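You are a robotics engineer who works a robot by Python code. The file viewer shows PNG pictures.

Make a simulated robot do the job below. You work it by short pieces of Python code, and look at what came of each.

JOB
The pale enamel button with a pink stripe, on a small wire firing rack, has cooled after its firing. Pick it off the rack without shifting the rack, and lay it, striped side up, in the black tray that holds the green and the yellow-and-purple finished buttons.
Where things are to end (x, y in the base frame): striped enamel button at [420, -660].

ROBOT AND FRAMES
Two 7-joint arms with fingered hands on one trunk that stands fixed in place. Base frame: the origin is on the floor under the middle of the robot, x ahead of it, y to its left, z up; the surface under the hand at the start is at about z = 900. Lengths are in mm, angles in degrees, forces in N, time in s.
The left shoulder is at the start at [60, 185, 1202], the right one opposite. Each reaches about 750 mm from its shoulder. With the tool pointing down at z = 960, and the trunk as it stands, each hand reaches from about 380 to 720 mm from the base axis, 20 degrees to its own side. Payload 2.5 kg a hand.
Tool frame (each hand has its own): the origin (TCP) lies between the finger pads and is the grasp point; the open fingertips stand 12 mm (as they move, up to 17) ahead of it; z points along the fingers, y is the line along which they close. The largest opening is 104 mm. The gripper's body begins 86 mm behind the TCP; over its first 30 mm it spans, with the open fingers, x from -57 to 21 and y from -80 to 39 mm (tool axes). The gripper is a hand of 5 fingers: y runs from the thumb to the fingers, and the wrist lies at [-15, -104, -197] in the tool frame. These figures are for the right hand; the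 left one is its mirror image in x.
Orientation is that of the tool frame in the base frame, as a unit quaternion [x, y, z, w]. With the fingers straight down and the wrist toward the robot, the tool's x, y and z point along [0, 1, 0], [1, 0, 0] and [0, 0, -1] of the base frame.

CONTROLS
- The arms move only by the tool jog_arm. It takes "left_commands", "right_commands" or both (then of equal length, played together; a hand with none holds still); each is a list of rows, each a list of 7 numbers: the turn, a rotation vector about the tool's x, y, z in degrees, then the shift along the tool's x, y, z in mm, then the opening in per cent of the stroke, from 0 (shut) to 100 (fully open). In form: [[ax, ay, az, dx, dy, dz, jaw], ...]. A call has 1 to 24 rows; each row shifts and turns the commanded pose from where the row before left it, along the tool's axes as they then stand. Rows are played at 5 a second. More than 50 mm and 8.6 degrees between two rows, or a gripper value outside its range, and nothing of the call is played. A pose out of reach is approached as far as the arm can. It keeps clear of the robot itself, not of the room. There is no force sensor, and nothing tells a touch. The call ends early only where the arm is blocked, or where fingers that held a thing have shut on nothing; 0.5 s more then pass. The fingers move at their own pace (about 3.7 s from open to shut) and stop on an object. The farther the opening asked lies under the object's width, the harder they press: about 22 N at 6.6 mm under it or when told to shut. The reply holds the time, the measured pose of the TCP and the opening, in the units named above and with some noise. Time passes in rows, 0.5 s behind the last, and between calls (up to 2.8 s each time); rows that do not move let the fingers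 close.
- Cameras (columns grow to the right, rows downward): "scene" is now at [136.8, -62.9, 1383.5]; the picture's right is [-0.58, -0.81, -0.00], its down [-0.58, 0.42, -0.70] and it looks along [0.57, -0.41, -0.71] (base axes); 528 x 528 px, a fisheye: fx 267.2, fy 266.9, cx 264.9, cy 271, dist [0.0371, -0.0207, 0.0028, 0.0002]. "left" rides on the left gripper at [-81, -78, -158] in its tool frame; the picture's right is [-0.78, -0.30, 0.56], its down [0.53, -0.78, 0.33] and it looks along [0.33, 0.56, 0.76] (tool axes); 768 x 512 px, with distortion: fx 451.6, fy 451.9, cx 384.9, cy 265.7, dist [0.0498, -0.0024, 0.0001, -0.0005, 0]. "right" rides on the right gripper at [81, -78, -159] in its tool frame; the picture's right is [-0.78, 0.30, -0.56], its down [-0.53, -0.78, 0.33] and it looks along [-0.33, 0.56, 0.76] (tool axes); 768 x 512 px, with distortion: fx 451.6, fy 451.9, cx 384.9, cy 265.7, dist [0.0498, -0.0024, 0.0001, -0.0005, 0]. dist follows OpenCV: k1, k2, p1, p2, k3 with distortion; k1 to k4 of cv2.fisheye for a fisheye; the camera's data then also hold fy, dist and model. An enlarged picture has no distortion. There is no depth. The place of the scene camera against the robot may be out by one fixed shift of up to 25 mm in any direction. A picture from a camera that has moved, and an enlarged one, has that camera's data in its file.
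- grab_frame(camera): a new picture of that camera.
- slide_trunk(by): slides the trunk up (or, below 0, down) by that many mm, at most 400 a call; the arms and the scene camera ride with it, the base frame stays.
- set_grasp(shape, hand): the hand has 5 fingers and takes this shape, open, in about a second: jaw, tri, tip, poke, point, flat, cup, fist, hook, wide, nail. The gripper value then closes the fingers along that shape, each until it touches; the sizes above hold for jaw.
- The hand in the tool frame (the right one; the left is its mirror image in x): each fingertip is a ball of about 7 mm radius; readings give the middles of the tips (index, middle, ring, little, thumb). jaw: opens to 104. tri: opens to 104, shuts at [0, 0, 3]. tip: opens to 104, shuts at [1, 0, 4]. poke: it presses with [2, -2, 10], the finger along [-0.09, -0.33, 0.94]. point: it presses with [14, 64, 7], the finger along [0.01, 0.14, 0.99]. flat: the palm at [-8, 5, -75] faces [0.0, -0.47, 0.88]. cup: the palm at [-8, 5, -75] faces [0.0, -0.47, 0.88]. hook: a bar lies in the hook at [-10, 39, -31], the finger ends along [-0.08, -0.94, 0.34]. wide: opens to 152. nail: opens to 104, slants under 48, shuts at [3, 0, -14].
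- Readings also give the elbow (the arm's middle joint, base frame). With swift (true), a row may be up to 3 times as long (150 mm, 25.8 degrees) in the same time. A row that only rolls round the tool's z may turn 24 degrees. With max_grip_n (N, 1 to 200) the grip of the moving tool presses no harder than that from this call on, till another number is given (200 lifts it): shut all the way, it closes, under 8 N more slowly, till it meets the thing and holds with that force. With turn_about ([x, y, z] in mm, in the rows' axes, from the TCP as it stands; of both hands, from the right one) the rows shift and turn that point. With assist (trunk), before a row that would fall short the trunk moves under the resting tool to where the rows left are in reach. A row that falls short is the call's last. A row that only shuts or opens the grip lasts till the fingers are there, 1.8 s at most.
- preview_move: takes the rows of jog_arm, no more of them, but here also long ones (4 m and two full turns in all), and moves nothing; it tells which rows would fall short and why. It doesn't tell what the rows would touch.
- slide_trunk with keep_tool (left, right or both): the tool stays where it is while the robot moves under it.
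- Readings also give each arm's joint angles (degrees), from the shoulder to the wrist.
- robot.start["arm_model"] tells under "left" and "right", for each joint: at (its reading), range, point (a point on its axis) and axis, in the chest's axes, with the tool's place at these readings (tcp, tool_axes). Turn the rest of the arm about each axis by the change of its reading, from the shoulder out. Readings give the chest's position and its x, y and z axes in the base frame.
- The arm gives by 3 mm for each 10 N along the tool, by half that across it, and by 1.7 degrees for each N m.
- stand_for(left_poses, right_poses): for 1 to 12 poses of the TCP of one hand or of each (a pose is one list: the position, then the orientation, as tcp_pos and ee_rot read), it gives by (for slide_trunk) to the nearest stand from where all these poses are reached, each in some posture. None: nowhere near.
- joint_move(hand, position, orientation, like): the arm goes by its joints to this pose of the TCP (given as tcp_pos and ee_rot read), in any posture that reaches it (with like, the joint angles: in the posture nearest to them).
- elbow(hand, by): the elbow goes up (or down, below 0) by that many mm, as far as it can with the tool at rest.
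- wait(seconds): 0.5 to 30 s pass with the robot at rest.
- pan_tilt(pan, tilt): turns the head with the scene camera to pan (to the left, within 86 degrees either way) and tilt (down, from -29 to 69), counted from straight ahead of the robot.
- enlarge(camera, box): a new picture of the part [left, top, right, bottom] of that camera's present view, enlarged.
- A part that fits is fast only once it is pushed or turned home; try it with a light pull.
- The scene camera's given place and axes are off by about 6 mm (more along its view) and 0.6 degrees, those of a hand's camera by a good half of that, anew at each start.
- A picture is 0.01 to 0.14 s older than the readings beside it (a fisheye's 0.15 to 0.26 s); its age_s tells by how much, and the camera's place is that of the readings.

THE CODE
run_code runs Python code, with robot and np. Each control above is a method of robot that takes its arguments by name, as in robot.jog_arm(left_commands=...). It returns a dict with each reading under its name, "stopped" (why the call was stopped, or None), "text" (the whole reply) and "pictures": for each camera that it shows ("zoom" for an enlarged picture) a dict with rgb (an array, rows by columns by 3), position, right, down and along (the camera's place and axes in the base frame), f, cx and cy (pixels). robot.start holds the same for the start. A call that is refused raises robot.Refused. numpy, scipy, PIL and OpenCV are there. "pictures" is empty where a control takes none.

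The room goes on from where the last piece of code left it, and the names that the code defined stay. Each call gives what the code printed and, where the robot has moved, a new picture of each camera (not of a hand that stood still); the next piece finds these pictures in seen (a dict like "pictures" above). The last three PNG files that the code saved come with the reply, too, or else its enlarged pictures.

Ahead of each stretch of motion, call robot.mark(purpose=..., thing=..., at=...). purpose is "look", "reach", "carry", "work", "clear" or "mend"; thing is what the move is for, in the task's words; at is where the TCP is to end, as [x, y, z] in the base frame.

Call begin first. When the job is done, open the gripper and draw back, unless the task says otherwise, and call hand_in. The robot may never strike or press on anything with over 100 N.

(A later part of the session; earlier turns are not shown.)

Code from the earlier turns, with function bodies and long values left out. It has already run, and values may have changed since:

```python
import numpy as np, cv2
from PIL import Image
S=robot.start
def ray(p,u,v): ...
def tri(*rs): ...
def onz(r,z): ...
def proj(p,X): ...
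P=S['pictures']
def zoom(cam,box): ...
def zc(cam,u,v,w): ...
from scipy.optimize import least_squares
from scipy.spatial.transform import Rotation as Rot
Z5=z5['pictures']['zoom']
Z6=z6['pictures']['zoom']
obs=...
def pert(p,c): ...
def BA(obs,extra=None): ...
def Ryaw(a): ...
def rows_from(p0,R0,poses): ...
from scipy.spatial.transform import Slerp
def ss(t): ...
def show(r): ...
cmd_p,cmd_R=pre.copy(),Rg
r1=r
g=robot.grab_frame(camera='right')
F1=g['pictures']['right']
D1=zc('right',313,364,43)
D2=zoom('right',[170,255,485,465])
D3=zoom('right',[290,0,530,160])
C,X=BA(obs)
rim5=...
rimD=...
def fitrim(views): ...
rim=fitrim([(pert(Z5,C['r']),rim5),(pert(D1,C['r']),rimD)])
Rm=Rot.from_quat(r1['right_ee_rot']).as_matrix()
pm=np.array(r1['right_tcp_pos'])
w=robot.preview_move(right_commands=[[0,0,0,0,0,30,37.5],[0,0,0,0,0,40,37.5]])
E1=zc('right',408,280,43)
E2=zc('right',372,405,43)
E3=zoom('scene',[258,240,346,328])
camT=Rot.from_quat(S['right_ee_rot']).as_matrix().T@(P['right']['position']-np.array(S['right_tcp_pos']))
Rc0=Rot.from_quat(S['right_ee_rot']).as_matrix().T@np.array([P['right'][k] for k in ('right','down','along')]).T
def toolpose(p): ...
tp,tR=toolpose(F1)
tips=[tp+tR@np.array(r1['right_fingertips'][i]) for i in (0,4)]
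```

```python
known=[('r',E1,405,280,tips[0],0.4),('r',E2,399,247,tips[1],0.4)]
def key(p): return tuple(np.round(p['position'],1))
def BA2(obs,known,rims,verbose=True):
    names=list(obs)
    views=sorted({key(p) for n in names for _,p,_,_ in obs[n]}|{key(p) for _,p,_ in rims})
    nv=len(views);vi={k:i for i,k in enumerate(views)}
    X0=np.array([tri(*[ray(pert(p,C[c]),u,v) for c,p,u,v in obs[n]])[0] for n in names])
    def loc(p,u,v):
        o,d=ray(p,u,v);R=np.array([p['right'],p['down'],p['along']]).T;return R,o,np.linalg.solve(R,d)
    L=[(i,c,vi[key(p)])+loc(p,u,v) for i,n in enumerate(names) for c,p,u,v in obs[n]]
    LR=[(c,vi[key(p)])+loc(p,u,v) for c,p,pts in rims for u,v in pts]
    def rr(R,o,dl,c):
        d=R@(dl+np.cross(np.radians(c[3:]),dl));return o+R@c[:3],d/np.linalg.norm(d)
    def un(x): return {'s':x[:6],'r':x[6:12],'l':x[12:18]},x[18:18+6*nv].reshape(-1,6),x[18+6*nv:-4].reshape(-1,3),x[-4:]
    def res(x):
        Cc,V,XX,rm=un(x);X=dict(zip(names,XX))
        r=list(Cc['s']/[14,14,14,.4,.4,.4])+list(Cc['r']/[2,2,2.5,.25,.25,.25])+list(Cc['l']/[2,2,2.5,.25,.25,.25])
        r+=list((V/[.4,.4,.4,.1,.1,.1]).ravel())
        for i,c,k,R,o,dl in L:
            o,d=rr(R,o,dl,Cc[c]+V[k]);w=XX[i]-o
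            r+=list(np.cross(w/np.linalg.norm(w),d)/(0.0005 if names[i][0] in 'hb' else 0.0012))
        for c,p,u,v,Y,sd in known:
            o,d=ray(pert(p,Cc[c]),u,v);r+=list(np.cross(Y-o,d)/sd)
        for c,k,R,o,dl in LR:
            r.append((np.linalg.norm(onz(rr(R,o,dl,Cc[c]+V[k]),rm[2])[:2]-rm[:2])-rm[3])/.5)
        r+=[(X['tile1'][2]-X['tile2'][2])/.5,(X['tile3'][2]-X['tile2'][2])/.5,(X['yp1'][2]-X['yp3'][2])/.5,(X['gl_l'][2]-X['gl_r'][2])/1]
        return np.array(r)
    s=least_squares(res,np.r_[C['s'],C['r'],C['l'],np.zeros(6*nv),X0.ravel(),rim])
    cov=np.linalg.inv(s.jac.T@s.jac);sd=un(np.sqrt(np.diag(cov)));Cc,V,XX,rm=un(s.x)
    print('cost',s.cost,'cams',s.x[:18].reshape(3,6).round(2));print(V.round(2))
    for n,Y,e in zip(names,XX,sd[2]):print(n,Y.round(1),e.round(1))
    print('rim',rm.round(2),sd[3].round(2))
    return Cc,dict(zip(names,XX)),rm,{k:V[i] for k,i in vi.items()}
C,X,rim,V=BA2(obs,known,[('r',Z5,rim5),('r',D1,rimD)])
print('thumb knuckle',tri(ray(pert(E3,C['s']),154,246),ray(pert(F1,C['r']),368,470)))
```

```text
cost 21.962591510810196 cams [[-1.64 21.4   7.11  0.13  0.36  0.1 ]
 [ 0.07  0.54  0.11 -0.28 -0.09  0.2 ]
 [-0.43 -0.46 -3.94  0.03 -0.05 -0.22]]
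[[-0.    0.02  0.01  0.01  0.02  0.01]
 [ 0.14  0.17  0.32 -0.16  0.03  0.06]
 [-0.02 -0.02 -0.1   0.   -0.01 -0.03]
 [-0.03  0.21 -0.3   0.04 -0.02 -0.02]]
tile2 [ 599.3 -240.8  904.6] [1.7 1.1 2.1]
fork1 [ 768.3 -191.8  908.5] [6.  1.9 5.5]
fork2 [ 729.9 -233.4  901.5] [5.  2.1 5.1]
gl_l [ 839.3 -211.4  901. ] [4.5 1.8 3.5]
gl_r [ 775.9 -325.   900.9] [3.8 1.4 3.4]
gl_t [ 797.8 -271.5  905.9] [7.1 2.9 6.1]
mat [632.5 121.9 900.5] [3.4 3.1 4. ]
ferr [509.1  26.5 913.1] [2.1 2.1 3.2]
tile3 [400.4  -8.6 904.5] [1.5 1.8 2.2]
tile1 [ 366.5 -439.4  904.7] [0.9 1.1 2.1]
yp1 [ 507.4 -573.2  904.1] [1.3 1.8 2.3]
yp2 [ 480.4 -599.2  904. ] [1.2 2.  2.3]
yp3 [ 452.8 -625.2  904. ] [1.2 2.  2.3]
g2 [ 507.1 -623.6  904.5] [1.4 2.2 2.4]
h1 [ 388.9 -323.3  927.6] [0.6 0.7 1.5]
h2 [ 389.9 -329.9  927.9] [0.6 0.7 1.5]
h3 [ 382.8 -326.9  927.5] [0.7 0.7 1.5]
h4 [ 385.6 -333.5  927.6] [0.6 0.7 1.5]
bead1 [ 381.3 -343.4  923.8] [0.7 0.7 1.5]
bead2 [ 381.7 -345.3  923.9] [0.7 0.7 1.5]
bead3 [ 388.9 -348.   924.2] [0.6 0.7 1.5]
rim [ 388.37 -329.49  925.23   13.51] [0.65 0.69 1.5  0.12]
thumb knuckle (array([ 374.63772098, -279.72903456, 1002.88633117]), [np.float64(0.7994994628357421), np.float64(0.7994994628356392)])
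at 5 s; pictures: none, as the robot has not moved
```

```python
def go(p1,R1=None,n=5,j=None,ease=True,**kw):
    global cmd_p,cmd_R,cmd_j
    R1=cmd_R if R1 is None else R1;j=cmd_j if j is None else j
    sl=Slerp([0,1],Rot.from_matrix([cmd_R,R1]));p1=np.array(p1,float)
    poses=[]
    for i in range(1,n+1):
        s=ss(i/n) if ease else i/n
        poses.append((cmd_p+(p1-cmd_p)*s,sl(s).as_matrix(),cmd_j+(j-cmd_j)*i/n))
    r=robot.jog_arm(right_commands=rows_from(cmd_p,cmd_R,poses),**kw)
    cmd_p,cmd_R,cmd_j=p1,R1,j;show(r);return r
cmd_j=37.5
robot.mark(purpose='reach',thing='striped enamel button',at=[387,-329.7,917])
r2=go([387.2,-329.7,924],n=7)
F2=robot.grab_frame(camera='right')['pictures']['right'];print(toolpose(F2))
G1=zoom('right',[270,250,510,410]);G2=zc('right',383,335,43);G3=zoom('scene',[258,250,346,338])
```

```text
stopped None
t 7.2
right_tcp_pos [385.1, -328.4, 925.2]
right_ee_rot [0.996, 0.087, 0.002, -0.001]
right_opening 38.8
right_shape nail
right_fingertips [[1.6, 27.3, -13.8], [-9.0, -4.7, -47.6], [-25.3, -6.9, -55.2], [-36.3, -8.0, -61.6], [0.9, -27.6, -14.8]]
right_joint angles [74.7, 65.0, -89.8, 118.8, 50.8, -107.0, 132.9]
right_elbow [189.0, -420.9, 1168.3]
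chest position [4.2, -1.0, 1200.1]
(array([ 387.70529697, -328.73220705,  922.12887518]), array([[ 0.98491122,  0.17278423,  0.00202048],
       [ 0.17284702, -0.9849261 ,  0.00750295],
       [ 0.00313146, -0.00701753, -0.99993934]]))
at 7 s; pictures: scene, right, 032_zoom.png, 033_zoom.png, 034_zoom.png
```

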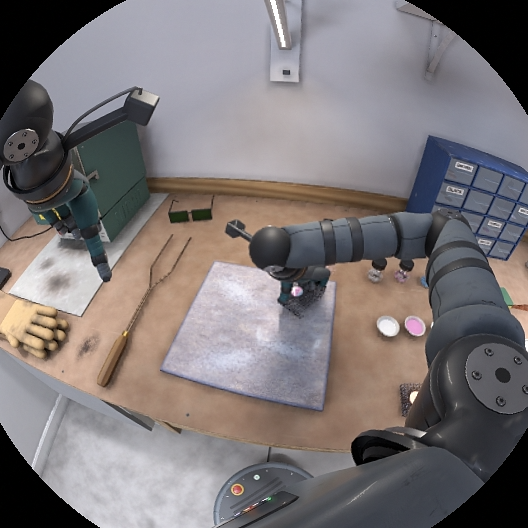

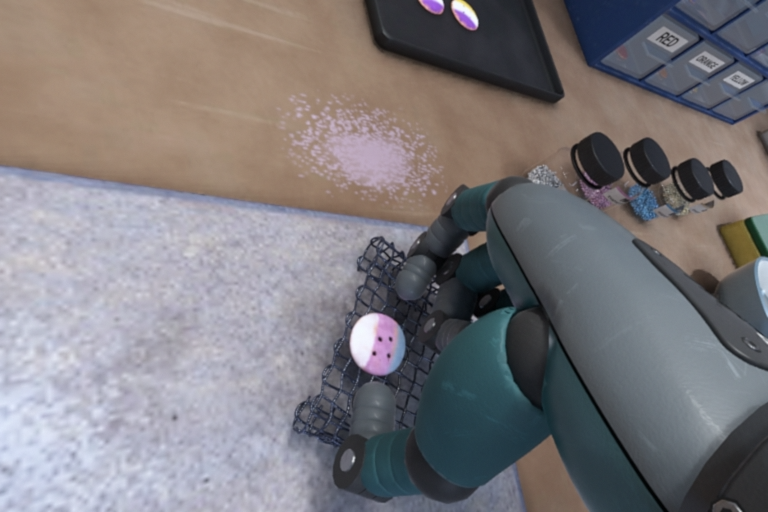

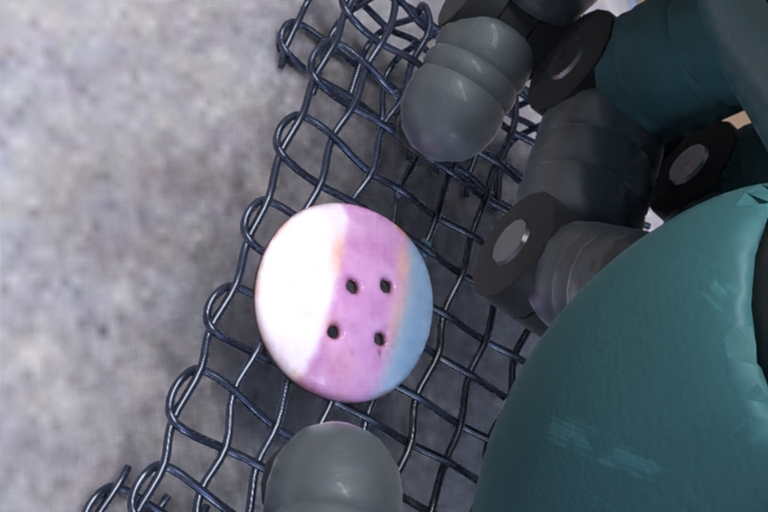

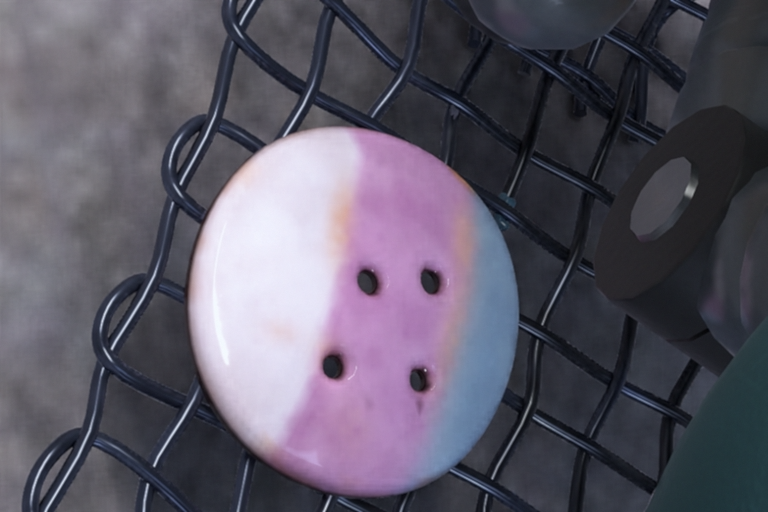

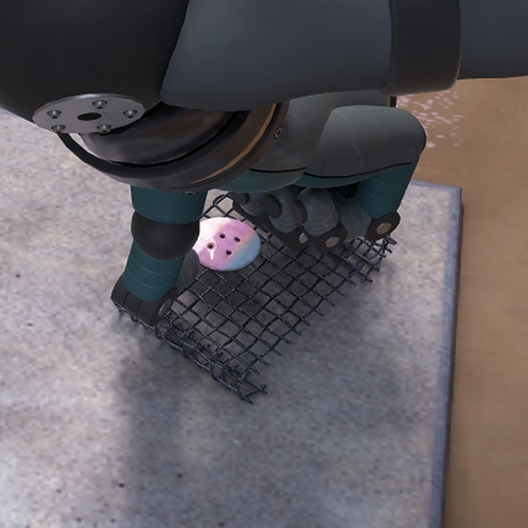

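```python
print(toolpose(seen['right'])[0])
for i in range(3):
    F2=robot.grab_frame(camera='right')['pictures']['right'];print(toolpose(F2)[0],F2['position'])
print(G2['position'])
G3=zoom('scene',[268,268,324,324]);G2=zc('right',383,335,43);G4=zc('right',365,440,60)
```

```text
[ 387.70529697 -328.73220705  922.12887518]
[ 387.70529697 -328.73220705  922.12887518] [ 452.8 -238.7 1082.6]
[ 387.70529697 -328.73220705  922.12887518] [ 452.8 -238.7 1082.6]
[ 387.70529697 -328.73220705  922.12887518] [ 452.8 -238.7 1082.6]
[ 452.8 -238.7 1082.6]
at 7 s; pictures: 039_zoom.png, 040_zoom.png, 041_zoom.png
```

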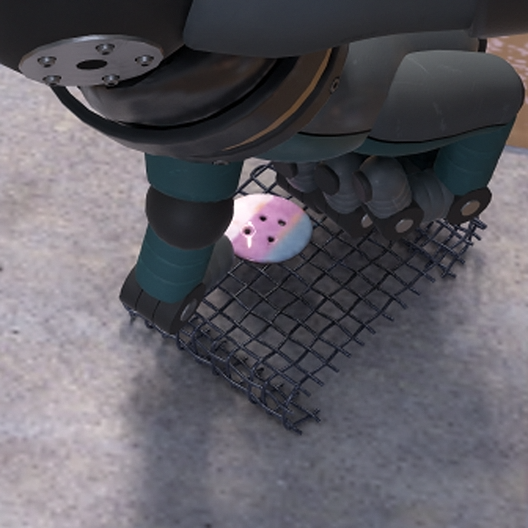

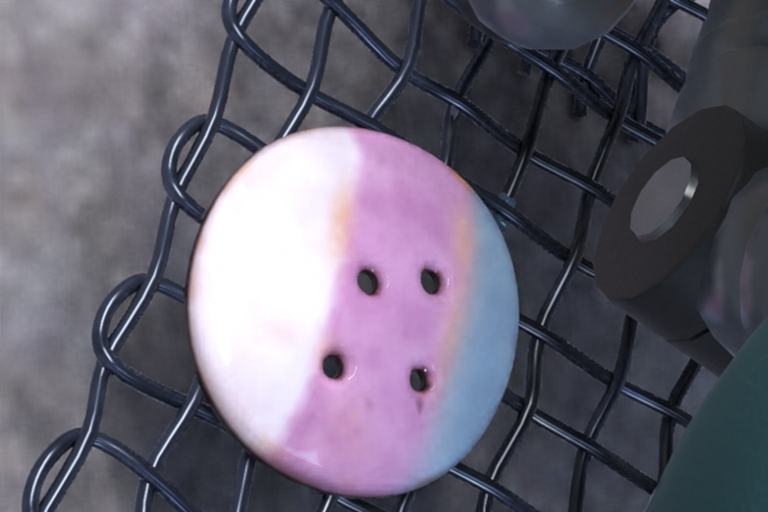

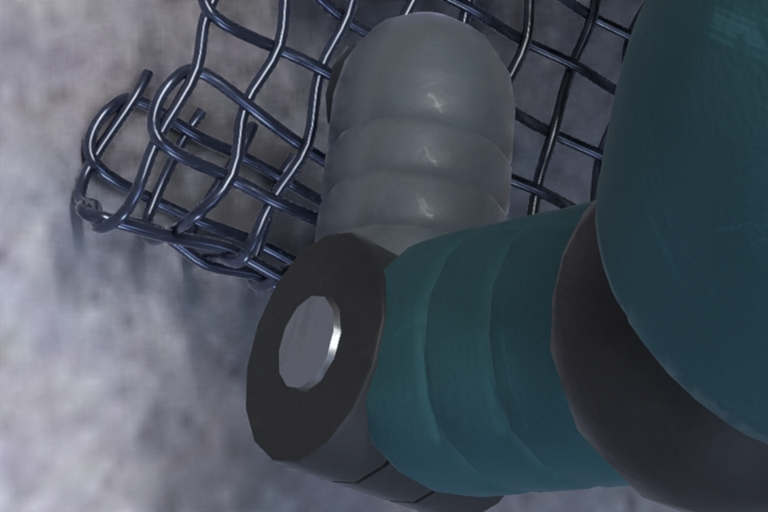

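```python
for n,uv in (('h1',(333,366)),('h2',(367.5,281.5)),('h3',(418.5,379)),('h4',(430.5,281))): obs[n].append(('r',G2)+uv)
obs['bead2'].append(('r',G2,508,203))
rimG=[(188,300),(200,228),(250,158),(335,126),(410,143),(470,185),(508,245),(520,310),(503,398),(450,470),(375,497),(290,479),(225,425)]
C,X,rim,V=BA2(obs,known,[('r',Z5,rim5),('r',D1,rimD),('r',G2,rimG)])
tp,tR=toolpose(pert(F2,V[key(F2)]));print(tp)
print('button in tool',tR.T@(rim[:3]-tp)); print('mesh in tool',[ (tR.T@(X[b]-tp)).round(1) for b in ('bead1','bead2','bead3')])
print('knuckle',tri(ray(pert(G3,C['s']),162,303),ray(pert(F2,C['r']),368,470)))
```

```text
cost 29.11134560906211 cams [[-2.04 21.65  6.85  0.09  0.36  0.11]
 [ 0.38  0.36  0.02 -0.33 -0.18  0.2 ]
 [-0.56 -0.33 -3.51  0.01 -0.07 -0.19]]
[[-0.    0.02  0.01  0.01  0.02  0.01]
 [ 0.16  0.18  0.33 -0.16  0.05  0.06]
 [-0.02 -0.01 -0.09  0.   -0.01 -0.03]
 [-0.25  0.3  -0.39  0.   -0.06  0.  ]
 [ 0.22 -0.08  0.08  0.02  0.02 -0.02]]
tile2 [ 599.7 -240.4  903.6] [1.6 1.  1.9]
fork1 [ 769.2 -191.4  907.2] [5.9 1.9 5.4]
fork2 [ 730.7 -233.1  900.2] [5. 2. 5.]
gl_l [ 840.2 -211.   899.7] [4.3 1.7 3.4]
gl_r [ 776.5 -324.8  899.6] [3.7 1.4 3.2]
gl_t [ 798.7 -271.3  904.6] [7.1 2.8 6. ]
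mat [633.1 122.9 899.6] [3.4 3.  3.9]
ferr [509.5  27.3 912.2] [2.1 1.9 3. ]
tile3 [400.5  -7.8 903.4] [1.4 1.6 1.9]
tile1 [ 366.5 -439.4  903.6] [0.9 1.1 1.9]
yp1 [ 507.8 -573.6  902.6] [1.1 1.6 1.9]
yp2 [ 480.8 -599.7  902.5] [1.1 1.8 2. ]
yp3 [ 453.  -625.7  902.5] [1.1 1.8 1.9]
g2 [ 507.5 -624.1  903. ] [1.3 2.  2.1]
h1 [ 389.  -323.   926.7] [0.6 0.6 1.2]
h2 [ 389.9 -329.7  926.9] [0.6 0.6 1.2]
h3 [ 382.9 -326.6  926.5] [0.6 0.6 1.2]
h4 [ 385.6 -333.2  926.6] [0.6 0.6 1.2]
bead1 [ 381.3 -343.2  922.9] [0.6 0.6 1.2]
bead2 [ 381.7 -345.   923. ] [0.6 0.6 1.2]
bead3 [ 388.9 -347.8  923.2] [0.6 0.6 1.2]
rim [ 388.43 -329.23  924.34   13.58] [0.56 0.62 1.19 0.11]
[ 387.57360045 -329.01641733  922.27565085]
button in tool [ 0.81018424  0.33977284 -2.06354672]
mesh in tool [array([-8.6, 12.9, -0.7]), array([-8.6, 14.7, -0.9]), array([-1.9, 18.7, -1.1])]
knuckle (array([ 375.96638247, -280.52803656,  939.05789095]), [np.float64(0.6598456727682876), np.float64(0.6598456727683375)])
at 7 s; pictures: none, as the robot has not moved
```

```python
robot.mark(purpose='reach',thing='striped enamel button',at=[387,-329.7,917])
r3=go([386.9,-329.9,917.3],n=3)
F3=robot.grab_frame(camera='right')['pictures']['right'];print(toolpose(F3))
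H1=zoom('right',[270,250,510,410]);H3=zoom('scene',[268,268,324,324])
```

```text
stopped None
t 8.1
right_tcp_pos [388.0, -329.1, 919.4]
right_ee_rot [0.996, 0.088, 0.004, 0.0]
right_opening 38.8
right_shape nail
right_fingertips [[2.4, 26.2, -14.2], [-9.0, -4.7, -47.6], [-25.3, -6.9, -55.2], [-36.3, -8.0, -61.6], [0.5, -26.7, -14.7]]
right_joint angles [74.0, 64.7, -90.0, 118.3, 50.1, -106.4, 133.1]
right_elbow [189.4, -419.0, 1163.9]
chest position [4.0, -0.7, 1200.2]
(array([ 387.9765359 , -328.72116507,  918.27903675]), array([[ 0.98478074,  0.17367611,  0.00446736],
       [ 0.17379084, -0.98477007,  0.00609061],
       [ 0.00538666, -0.00524243, -0.999992  ]]))
at 8 s; pictures: scene, right, 044_zoom.png, 045_zoom.png
```

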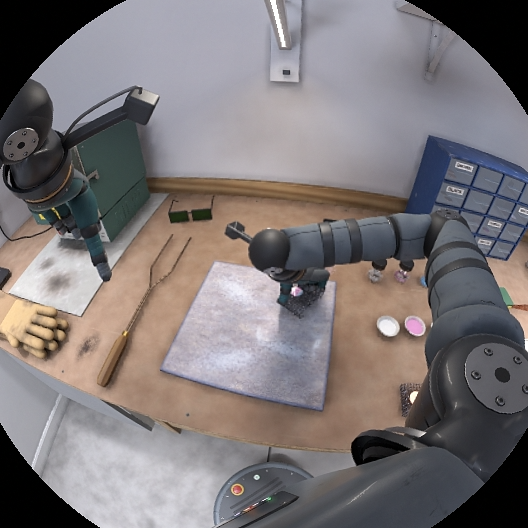

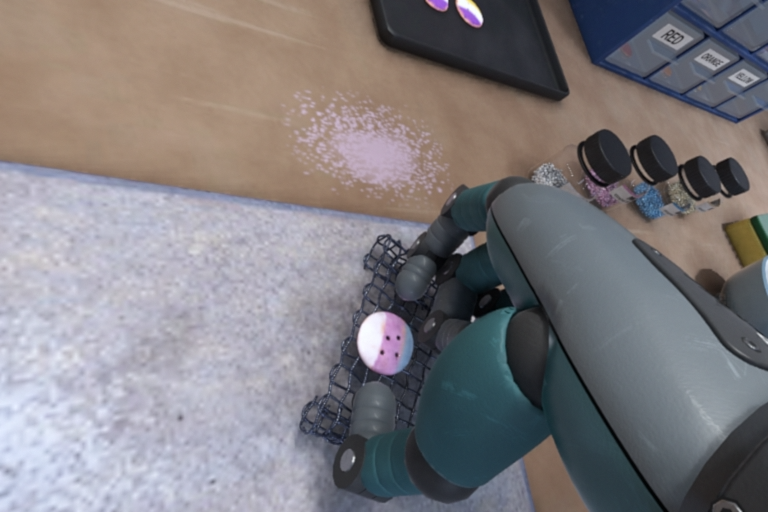

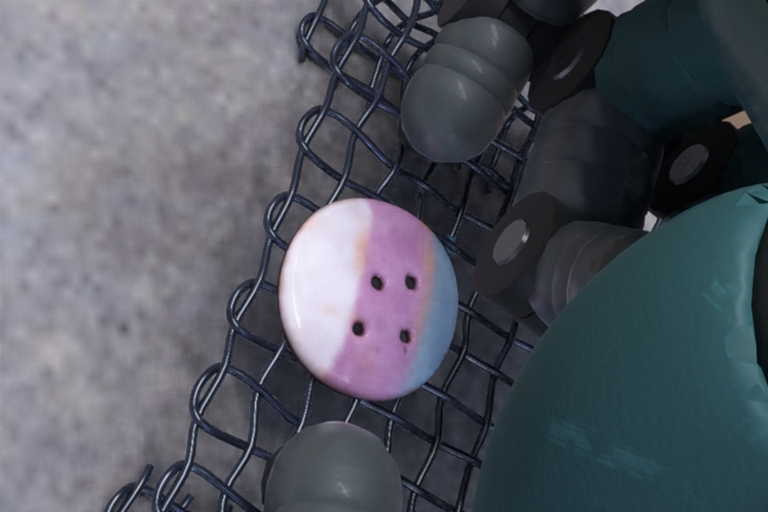

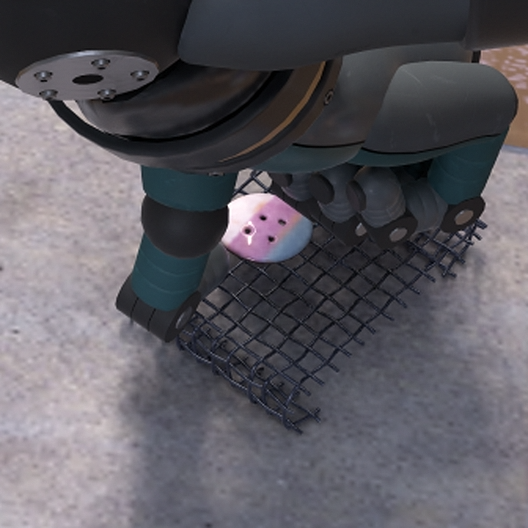

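```python
robot.mark(purpose='reach',thing='striped enamel button',at=[387,-329.7,918])
r4=robot.jog_arm(right_commands=[[0,0,0,0,0,0,0],[0,0,0,0,0,0,0]],max_grip_n=5);cmd_j=0;show(r4);print(r4['text'][:300])
F4=robot.grab_frame(camera='right')['pictures']['right'];print(toolpose(F4))
I1=zoom('right',[270,250,510,410]);I3=zoom('scene',[268,268,324,324])
```

```text
stopped None
t 10.6
right_tcp_pos [387.6, -329.2, 918.9]
right_ee_rot [0.996, 0.087, 0.002, -0.001]
right_opening 25.2
right_shape nail
right_fingertips [[1.7, 20.0, -15.0], [-8.4, -5.0, -52.7], [-24.6, -6.5, -60.9], [-36.3, -8.5, -67.1], [2.3, -15.7, -16.5]]
right_joint angles [73.9, 64.7, -90.0, 118.3, 50.1, -106.4, 133.1]
right_elbow [189.4, -419.0, 1163.9]
chest position [3.9, -0.9, 1200.1]
t: 10.6
left_tcp_pos: [460.0, -19.0, 1160.5]
left_ee_rot: [0.707, 0.707, 0.001, 0.001]
left_opening: 103.8
left_shape: jaw
left_fingertips: [[-5.9, 58.1, 2.5], [11.3, 58.9, 4.4], [28.0, 59.9, 0.1], [43.0, 56.7, -18.4], [0.7, -58.5, 2.5]]
left_joint angles: [118.8, 17.0, -90.4, 96.3, -98.2, 88.0, -10
(array([ 387.7137169 , -327.8753957 ,  917.81004895]), array([[ 0.98460088,  0.17507182,  0.0020445 ],
       [ 0.17513584, -0.98454213,  0.00756691],
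       [ 0.00324246, -0.0071028 , -0.99995954]]))
at 11 s; pictures: scene, right, 049_zoom.png, 050_zoom.png
```

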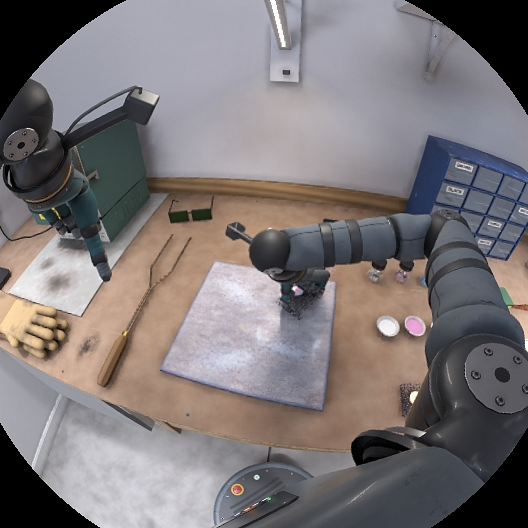

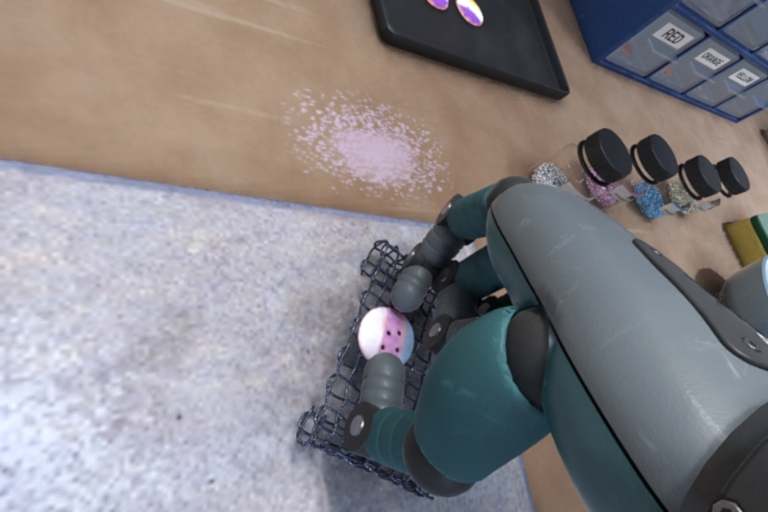

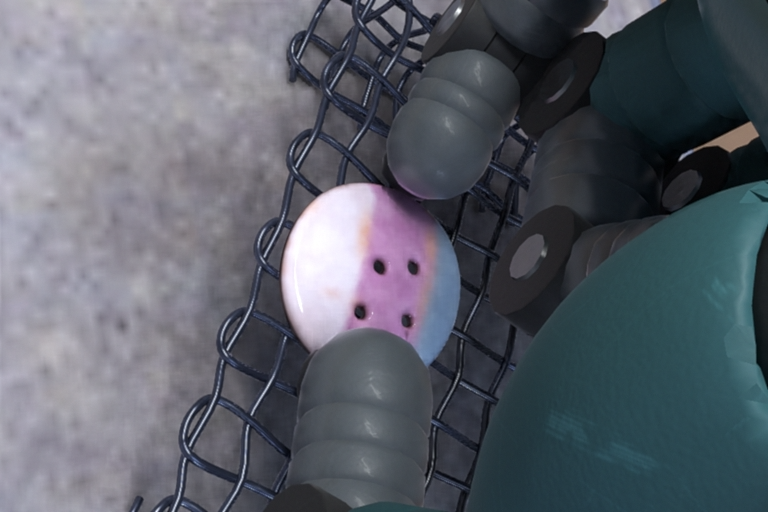

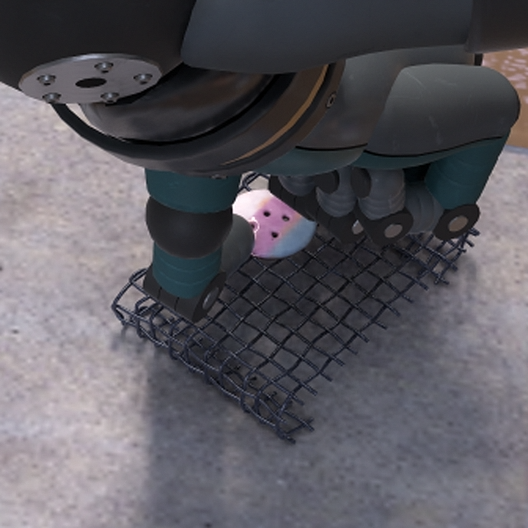

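```python
robot.mark(purpose='carry',thing='striped enamel button',at=[387,-330,933])
r5=go([386.9,-329.9,933],n=3)
F5=robot.grab_frame(camera='right')['pictures']['right'];print(toolpose(F5))
J1=zoom('right',[270,250,510,410]);J2=zc('right',386,335,43);J3=zoom('scene',[268,268,324,324])
```

```text
stopped stopped in row 3 (right hand): the held thing left the tool; the commanded pose is now the measured one
t 11.8
right_tcp_pos [387.5, -328.8, 934.9]
right_ee_rot [0.996, 0.087, 0.002, -0.001]
right_opening 12.3
right_shape nail
right_fingertips [[3.2, 13.3, -12.8], [-9.2, -3.9, -46.6], [-24.0, -6.7, -54.8], [-36.4, -8.8, -62.2], [2.8, -13.0, -15.6]]
right_joint angles [75.5, 65.3, -88.5, 119.2, 51.8, -108.4, 132.0]
right_elbow [185.7, -422.6, 1173.0]
chest position [4.2, -1.0, 1200.1]
(array([ 387.93627539, -328.61382459,  931.63718854]), array([[ 0.98493962,  0.17346925,  0.0012655 ],
       [ 0.17361908, -0.98478214,  0.00668251],
       [ 0.00228594, -0.00634011, -1.00001894]]))
at 12 s; pictures: scene, right, 054_zoom.png, 055_zoom.png, 056_zoom.png
```

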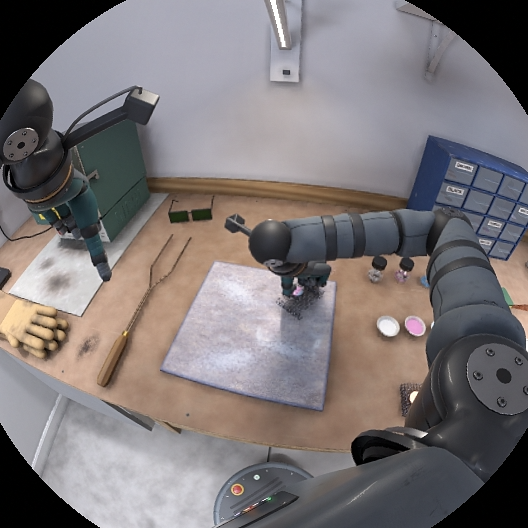

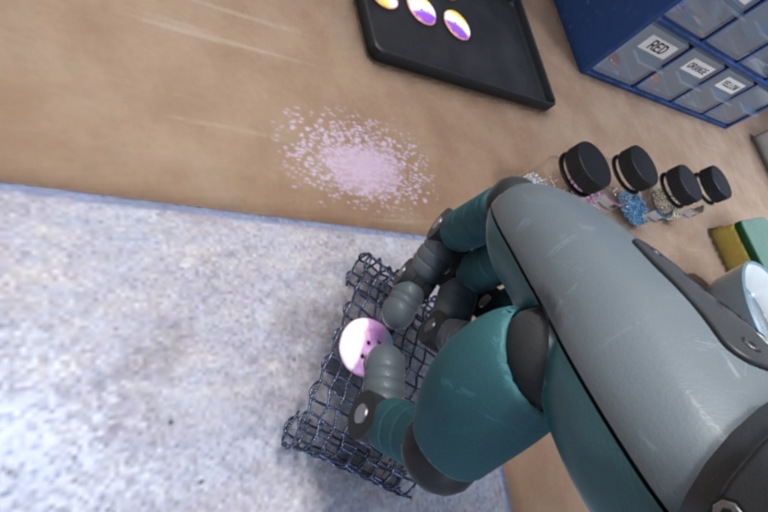

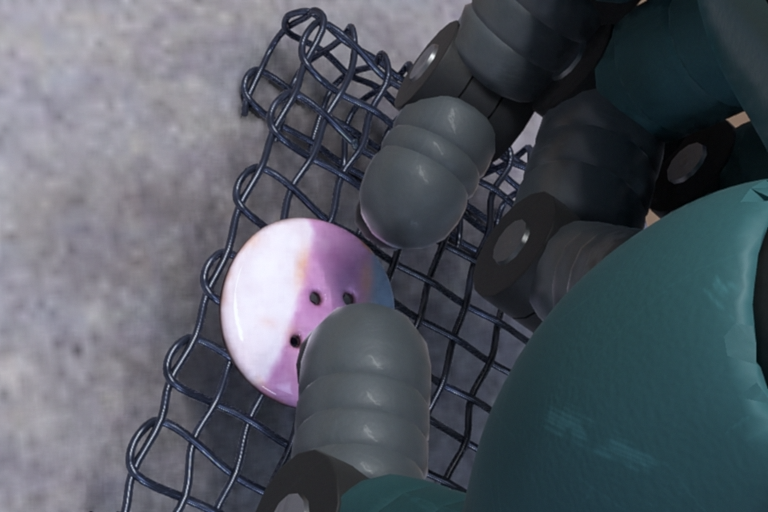

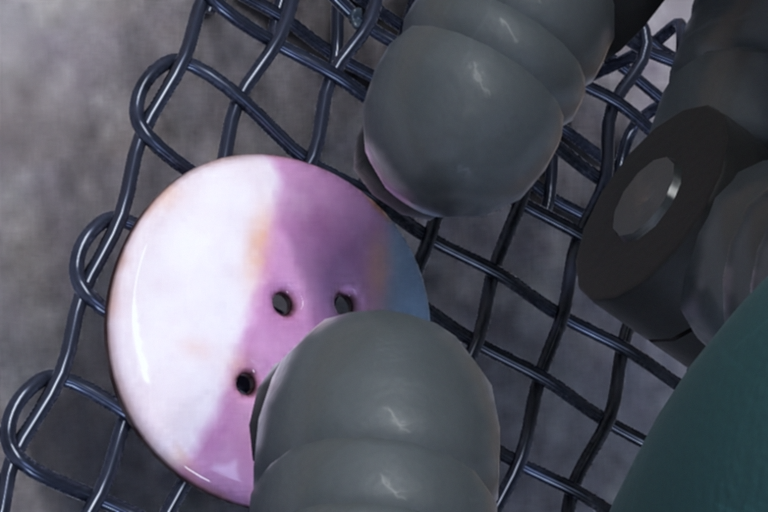

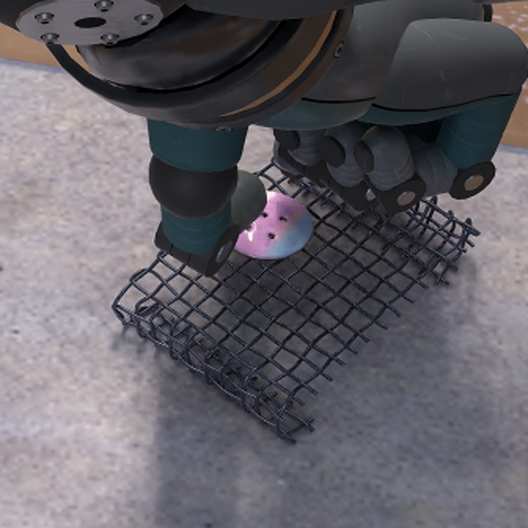

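```python
def crop(a,b,s=3):
    return cv2.resize(a['rgb'][b[1]:b[3],b[0]:b[2]],None,fx=s,fy=s,interpolation=cv2.INTER_CUBIC)
def gam(im): return (255*(im/255.)**0.6).astype(np.uint8)
Image.fromarray(gam(np.hstack([crop(a,[220,30,540,510],2) for a in (G1,H1)]))).save('c0.png')
Image.fromarray(gam(np.hstack([crop(a,[220,30,540,510],2) for a in (I1,J1)]))).save('c1.png')
K3=zoom('scene',[80,245,125,290])
Image.fromarray(gam(np.hstack([crop(J3,[110,100,350,340],3),crop(K3,[144,144,384,384],3)]))).save('c2.png')
q=pert(J2,C['r'])
for n,uv in (('h1',(245.5,383)),('h2',(282,303))): print(n,onz(ray(q,*uv),X[n][2])-X[n])
q=pert(I1,C['r'])
for n,uv in (('h1',(360,312)),('h2',(379,267)),('h3',(407,320.5)),('h4',(413,267.5))): print('grip',n,onz(ray(q,*uv),X[n][2])-X[n])
print('bead3',onz(ray(pert(J2,C['r']),357,17),X['bead3'][2])-X['bead3'])
print(onz(ray(pert(J3,C['s']),294,441),905)-onz(ray(pert(G3,C['s']),302,432),905))
```

```text
h1 [0.6341488  0.01341037 0.        ]
h2 [ 0.43600156 -0.00870796  0.        ]
grip h1 [ 0.02780485 -1.08276147  0.        ]
grip h2 [-0.09056459 -1.09119004  0.        ]
grip h3 [-0.15124429 -1.08622469  0.        ]
grip h4 [-0.1486532  -1.07372843  0.        ]
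bead3 [ 6.59734206 -7.78350424  0.        ]
[-0.91629882  3.66431287  0.        ]
at 12 s; pictures: c0.png, c1.png, c2.png
```

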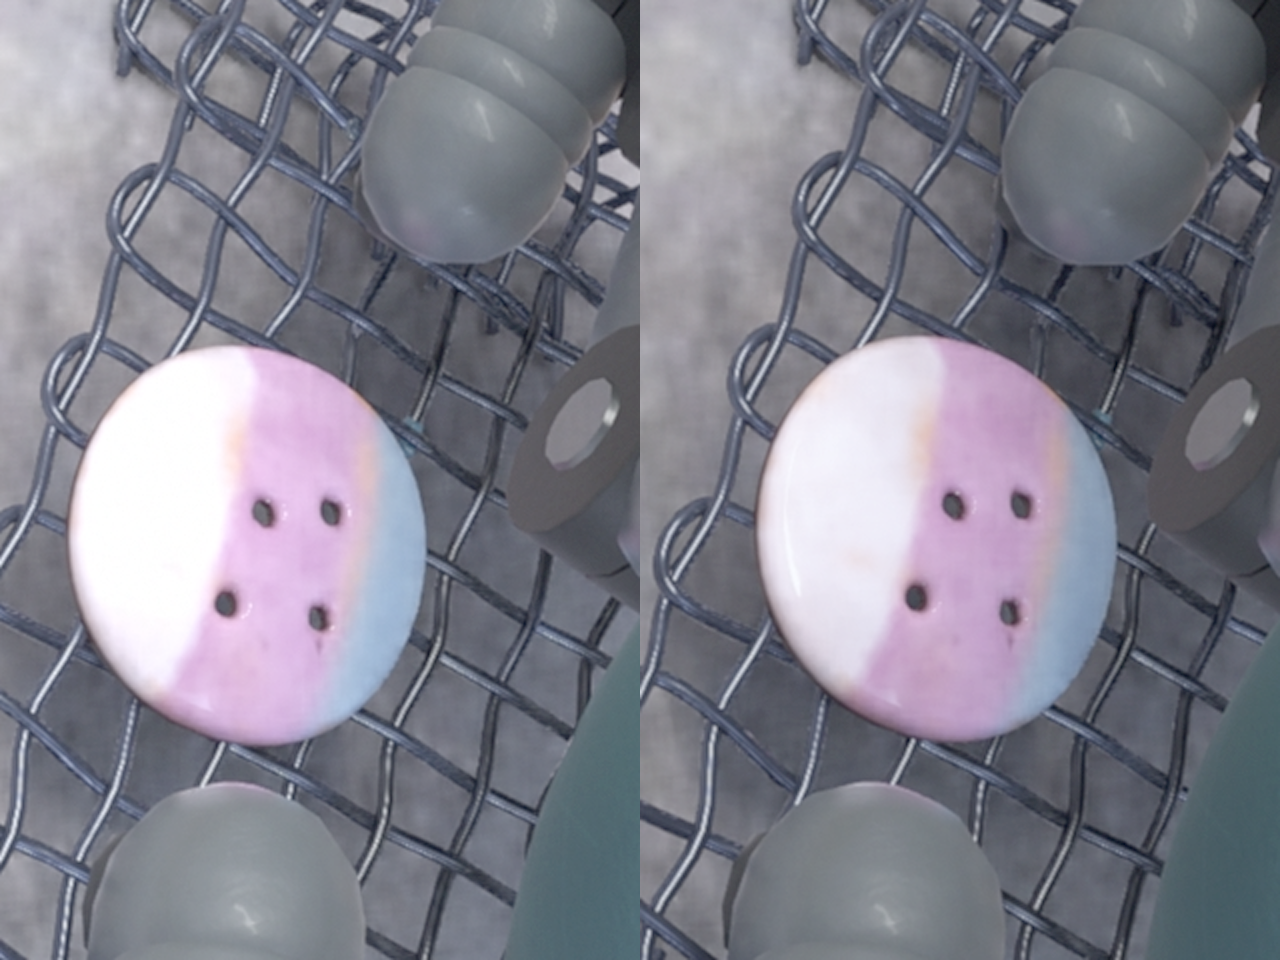

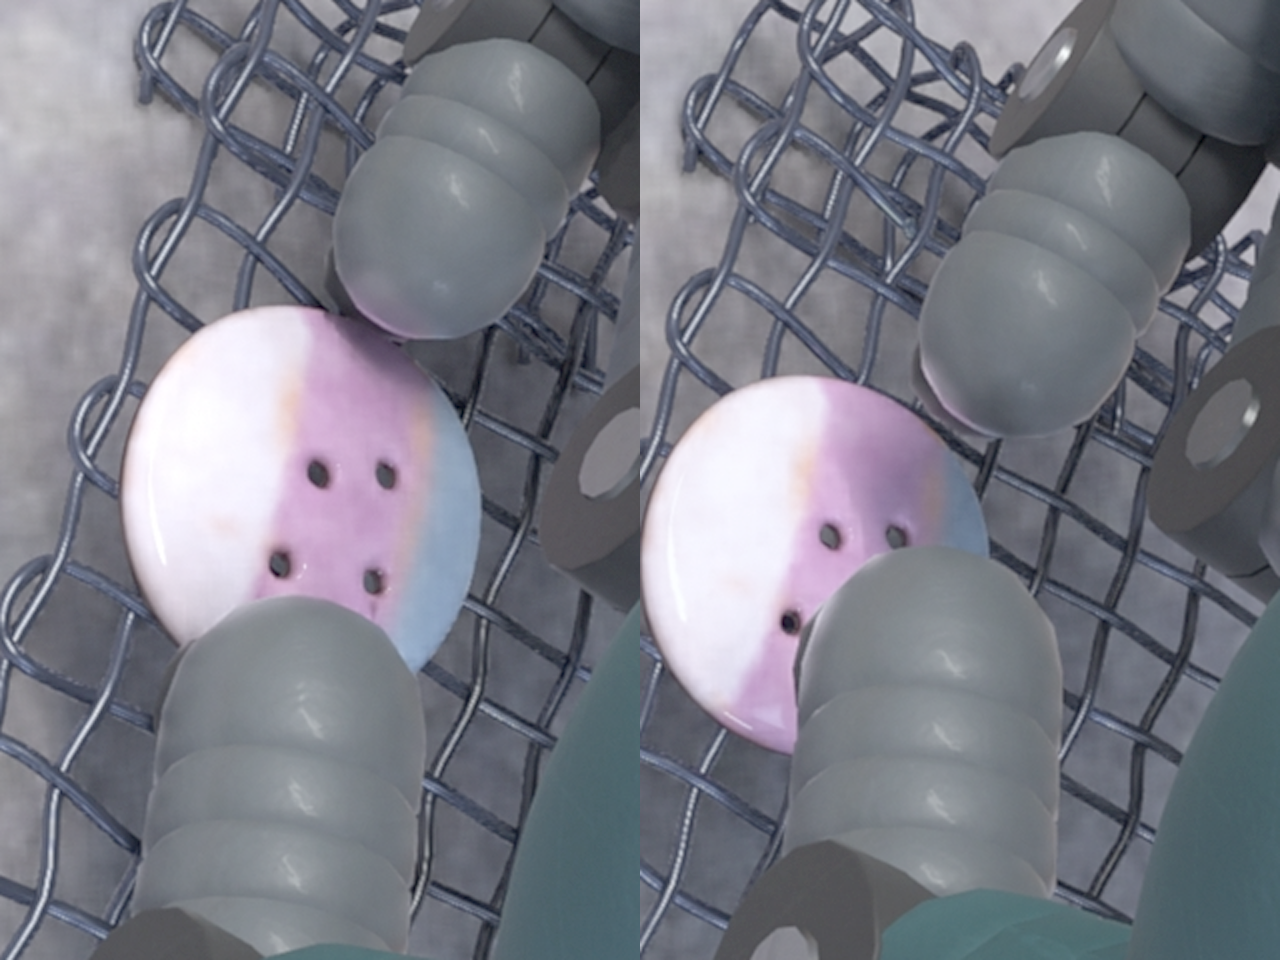

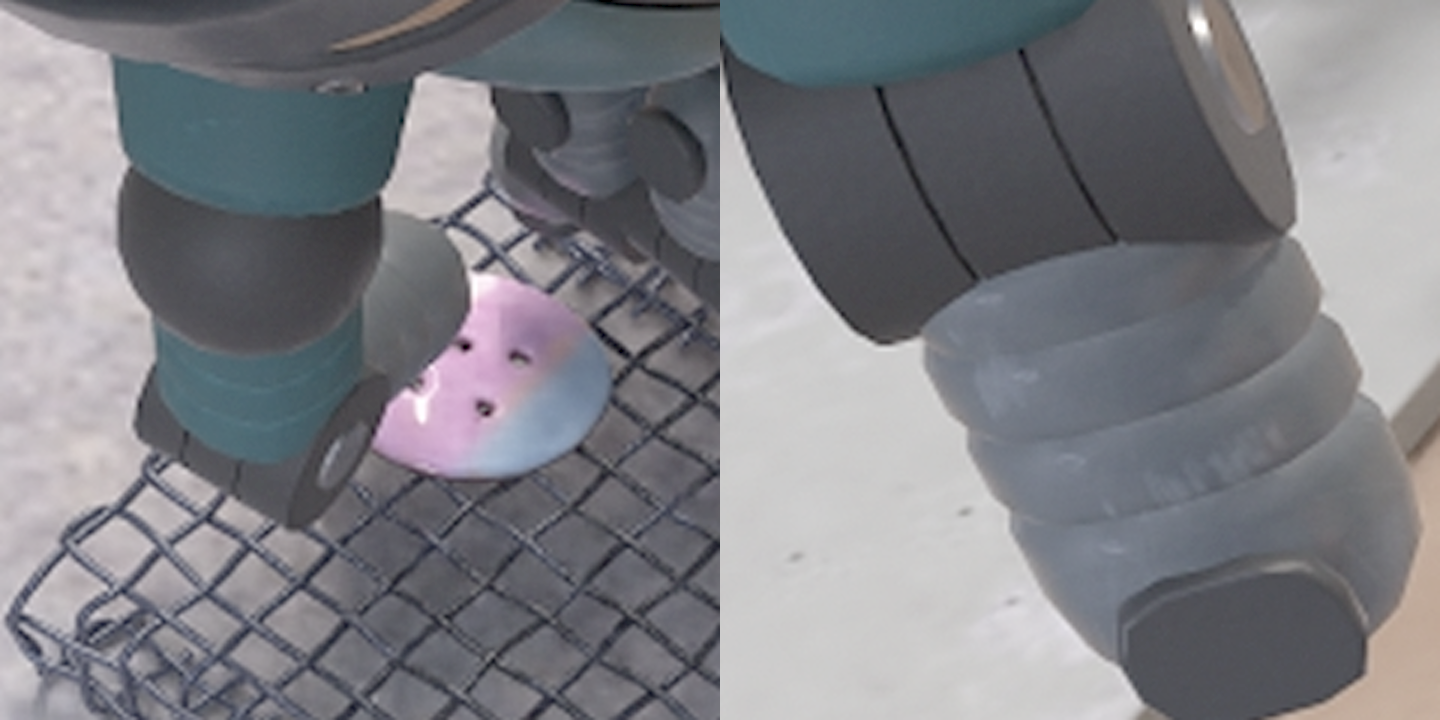

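```python
def rayT(p,c,u,v,F):
    tp,tR=toolpose(F);o,d=ray(pert(p,C[c]),u,v);return tR.T@(o-tp),tR.T@d
def onx(r,x):
    o,d=r;return o+d*(x-o[0])/d[0]
def ball(p,F,pts):
    ds=np.array([rayT(p,'r',u,v,F)[1] for u,v in pts]);ds/=np.linalg.norm(ds,axis=1)[:,None]
    a=np.linalg.lstsq(ds,np.ones(len(ds)),rcond=None)[0];n=np.linalg.norm(a)
    return (rayT(p,'r',0,0,F)[0],a/n),np.sqrt(1-1/n**2)
def cc(pts,off): return [((u-off)/2+220-.25,v/2+30-.25) for u,v in pts]
data=[('free39',G1,F2,1.4,cc([(363,170),(375,215),(405,250),(455,264),(510,252),(552,212)],0),cc([(88,920),(103,865),(140,815),(185,788),(232,782),(290,799),(338,845),(361,900)],0)),
('grip',I1,F4,2.0,cc([(334,235),(345,280),(385,325),(440,339),(495,322),(535,275)],0),cc([(158,730),(174,675),(210,628),(255,602),(300,596),(360,612),(405,660),(425,730)],0)),
('free12',J1,F5,2.8,cc([(920,335),(930,380),(970,425),(1025,437),(1080,424),(1123,380)],640),cc([(801,670),(818,620),(855,576),(900,552),(945,546),(1000,565),(1045,610),(1061,680)],640))]
for n,p,F,x,pi,pt in data:
    for nm,pts in (('index',pi),('thumb',pt)):
        r,s=ball(p,F,pts);c=onx(r,x);print(n,nm,c.round(1),'radius',(s*np.linalg.norm(c-r[0])).round(2))
for w in (8,9,10):
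    print(w,'index knuckle 12',onx(rayT(J1,'r',423.5,64,F5),2.8+w).round(1),' 39',onx(rayT(E1,'r',433,41,F1),1.4+w).round(1))
    print(w,'thumb knuckle 12',onx(rayT(F5,'r',361,414.5,F5),2.8+w).round(1),onx(rayT(J3,'s',224,252,F5),2.8-w).round(1),' 39',onx(rayT(G4,'r',310,342,F2),1.0+w).round(1),onx(rayT(G3,'s',189,310,F2),1.0-w).round(1))
print(robot.preview_move(right_commands=[[0,0,0,0,0,0,30]])['text'])
```

```text
free39 index [  1.4  26.1 -14.2] radius 6.72
free39 thumb [  1.4 -27.9 -15.4] radius 7.75
grip index [  2.   19.7 -15.2] radius 6.85
grip thumb [  2.  -16.5 -17.1] radius 7.75
free12 index [  2.8  12.  -14. ] radius 6.92
free12 thumb [  2.8 -13.4 -16.6] radius 7.66
8 index knuckle 12 [ 10.8  25.4 -20.6]  39 [  9.4  40.1 -21.9]
8 thumb knuckle 12 [ 10.8 -37.  -26.6] [ -5.2 -26.5  -9.9]  39 [  9.  -50.6 -24.3] [ -7.  -43.  -10.4]
9 index knuckle 12 [ 11.8  23.9 -22.6]  39 [ 10.4  38.4 -23.8]
9 thumb knuckle 12 [ 11.8 -37.6 -28.6] [ -6.2 -28.  -12. ]  39 [ 10.  -51.  -26.2] [ -8.  -44.4 -12.5]
10 index knuckle 12 [ 12.8  22.4 -24.7]  39 [ 11.4  36.7 -25.8]
10 thumb knuckle 12 [ 12.8 -38.2 -30.5] [ -7.2 -29.5 -14.2]  39 [ 11.  -51.4 -28.1] [ -9.  -45.8 -14.7]
every row is in reach
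right fingertips at the last pose, as now bent (base frame): [[392.0, -336.0, 947.0], [377.0, -327.0, 981.0], [361.0, -326.0, 989.0], [350.0, -326.0, 996.0], [387.0, -318.0, 949.0]]
at 12 s; pictures: scene, right
```

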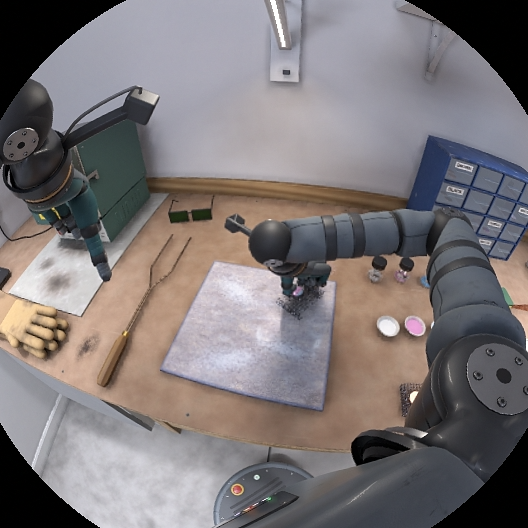

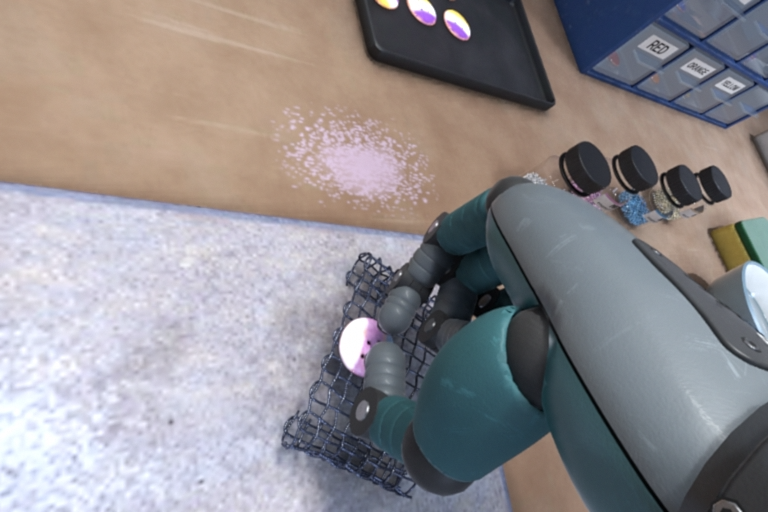

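```python
for uv in [(357,165),(372,192),(385,203),(400,213),(428,219)]:
    print(uv,[onx(rayT(J2,'r',*uv,F5),x).round(1) for x in (-1,2.8,6.5)])
F6=robot.grab_frame(camera='right')['pictures']['right'];print(toolpose(F6))
L2=zc('right',382,335,43);L3=zoom('scene',[268,268,324,324])
Image.fromarray(gam(crop(L2,[200,100,600,500],3))).save('c0.png')
Image.fromarray(gam(crop(I1,[330,130,470,230],8))).save('c1.png')
Image.fromarray(crop(Z5,[200,230,540,420],3)).save('c2.png')
```

```text
(357, 165) [array([-1. , 15.9,  7.2]), array([ 2.8, 11.5, -0.7]), array([ 6.5,  7.1, -8.3])]
(372, 192) [array([-1. , 12.4,  3.2]), array([ 2.8,  8.1, -4.5]), array([  6.5,   3.9, -12. ])]
(385, 203) [array([-1. , 10.7,  0.5]), array([ 2.8,  6.5, -7. ]), array([  6.5,   2.4, -14.3])]
(400, 213) [array([-1. ,  9.1, -2.3]), array([ 2.8,  5. , -9.7]), array([  6.5,   0.9, -16.9])]
(428, 219) [array([-1. ,  7.4, -6.7]), array([  2.8,   3.4, -13.9]), array([  6.5,  -0.6, -20.9])]
(array([ 387.87072966, -328.5362105 ,  931.63399034]), array([[ 0.98484874,  0.17368795,  0.00132804],
       [ 0.17378354, -0.98478987,  0.00662872],
       [ 0.00241706, -0.00629196, -0.99999679]]))
at 12 s; pictures: c0.png, c1.png, c2.png
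```

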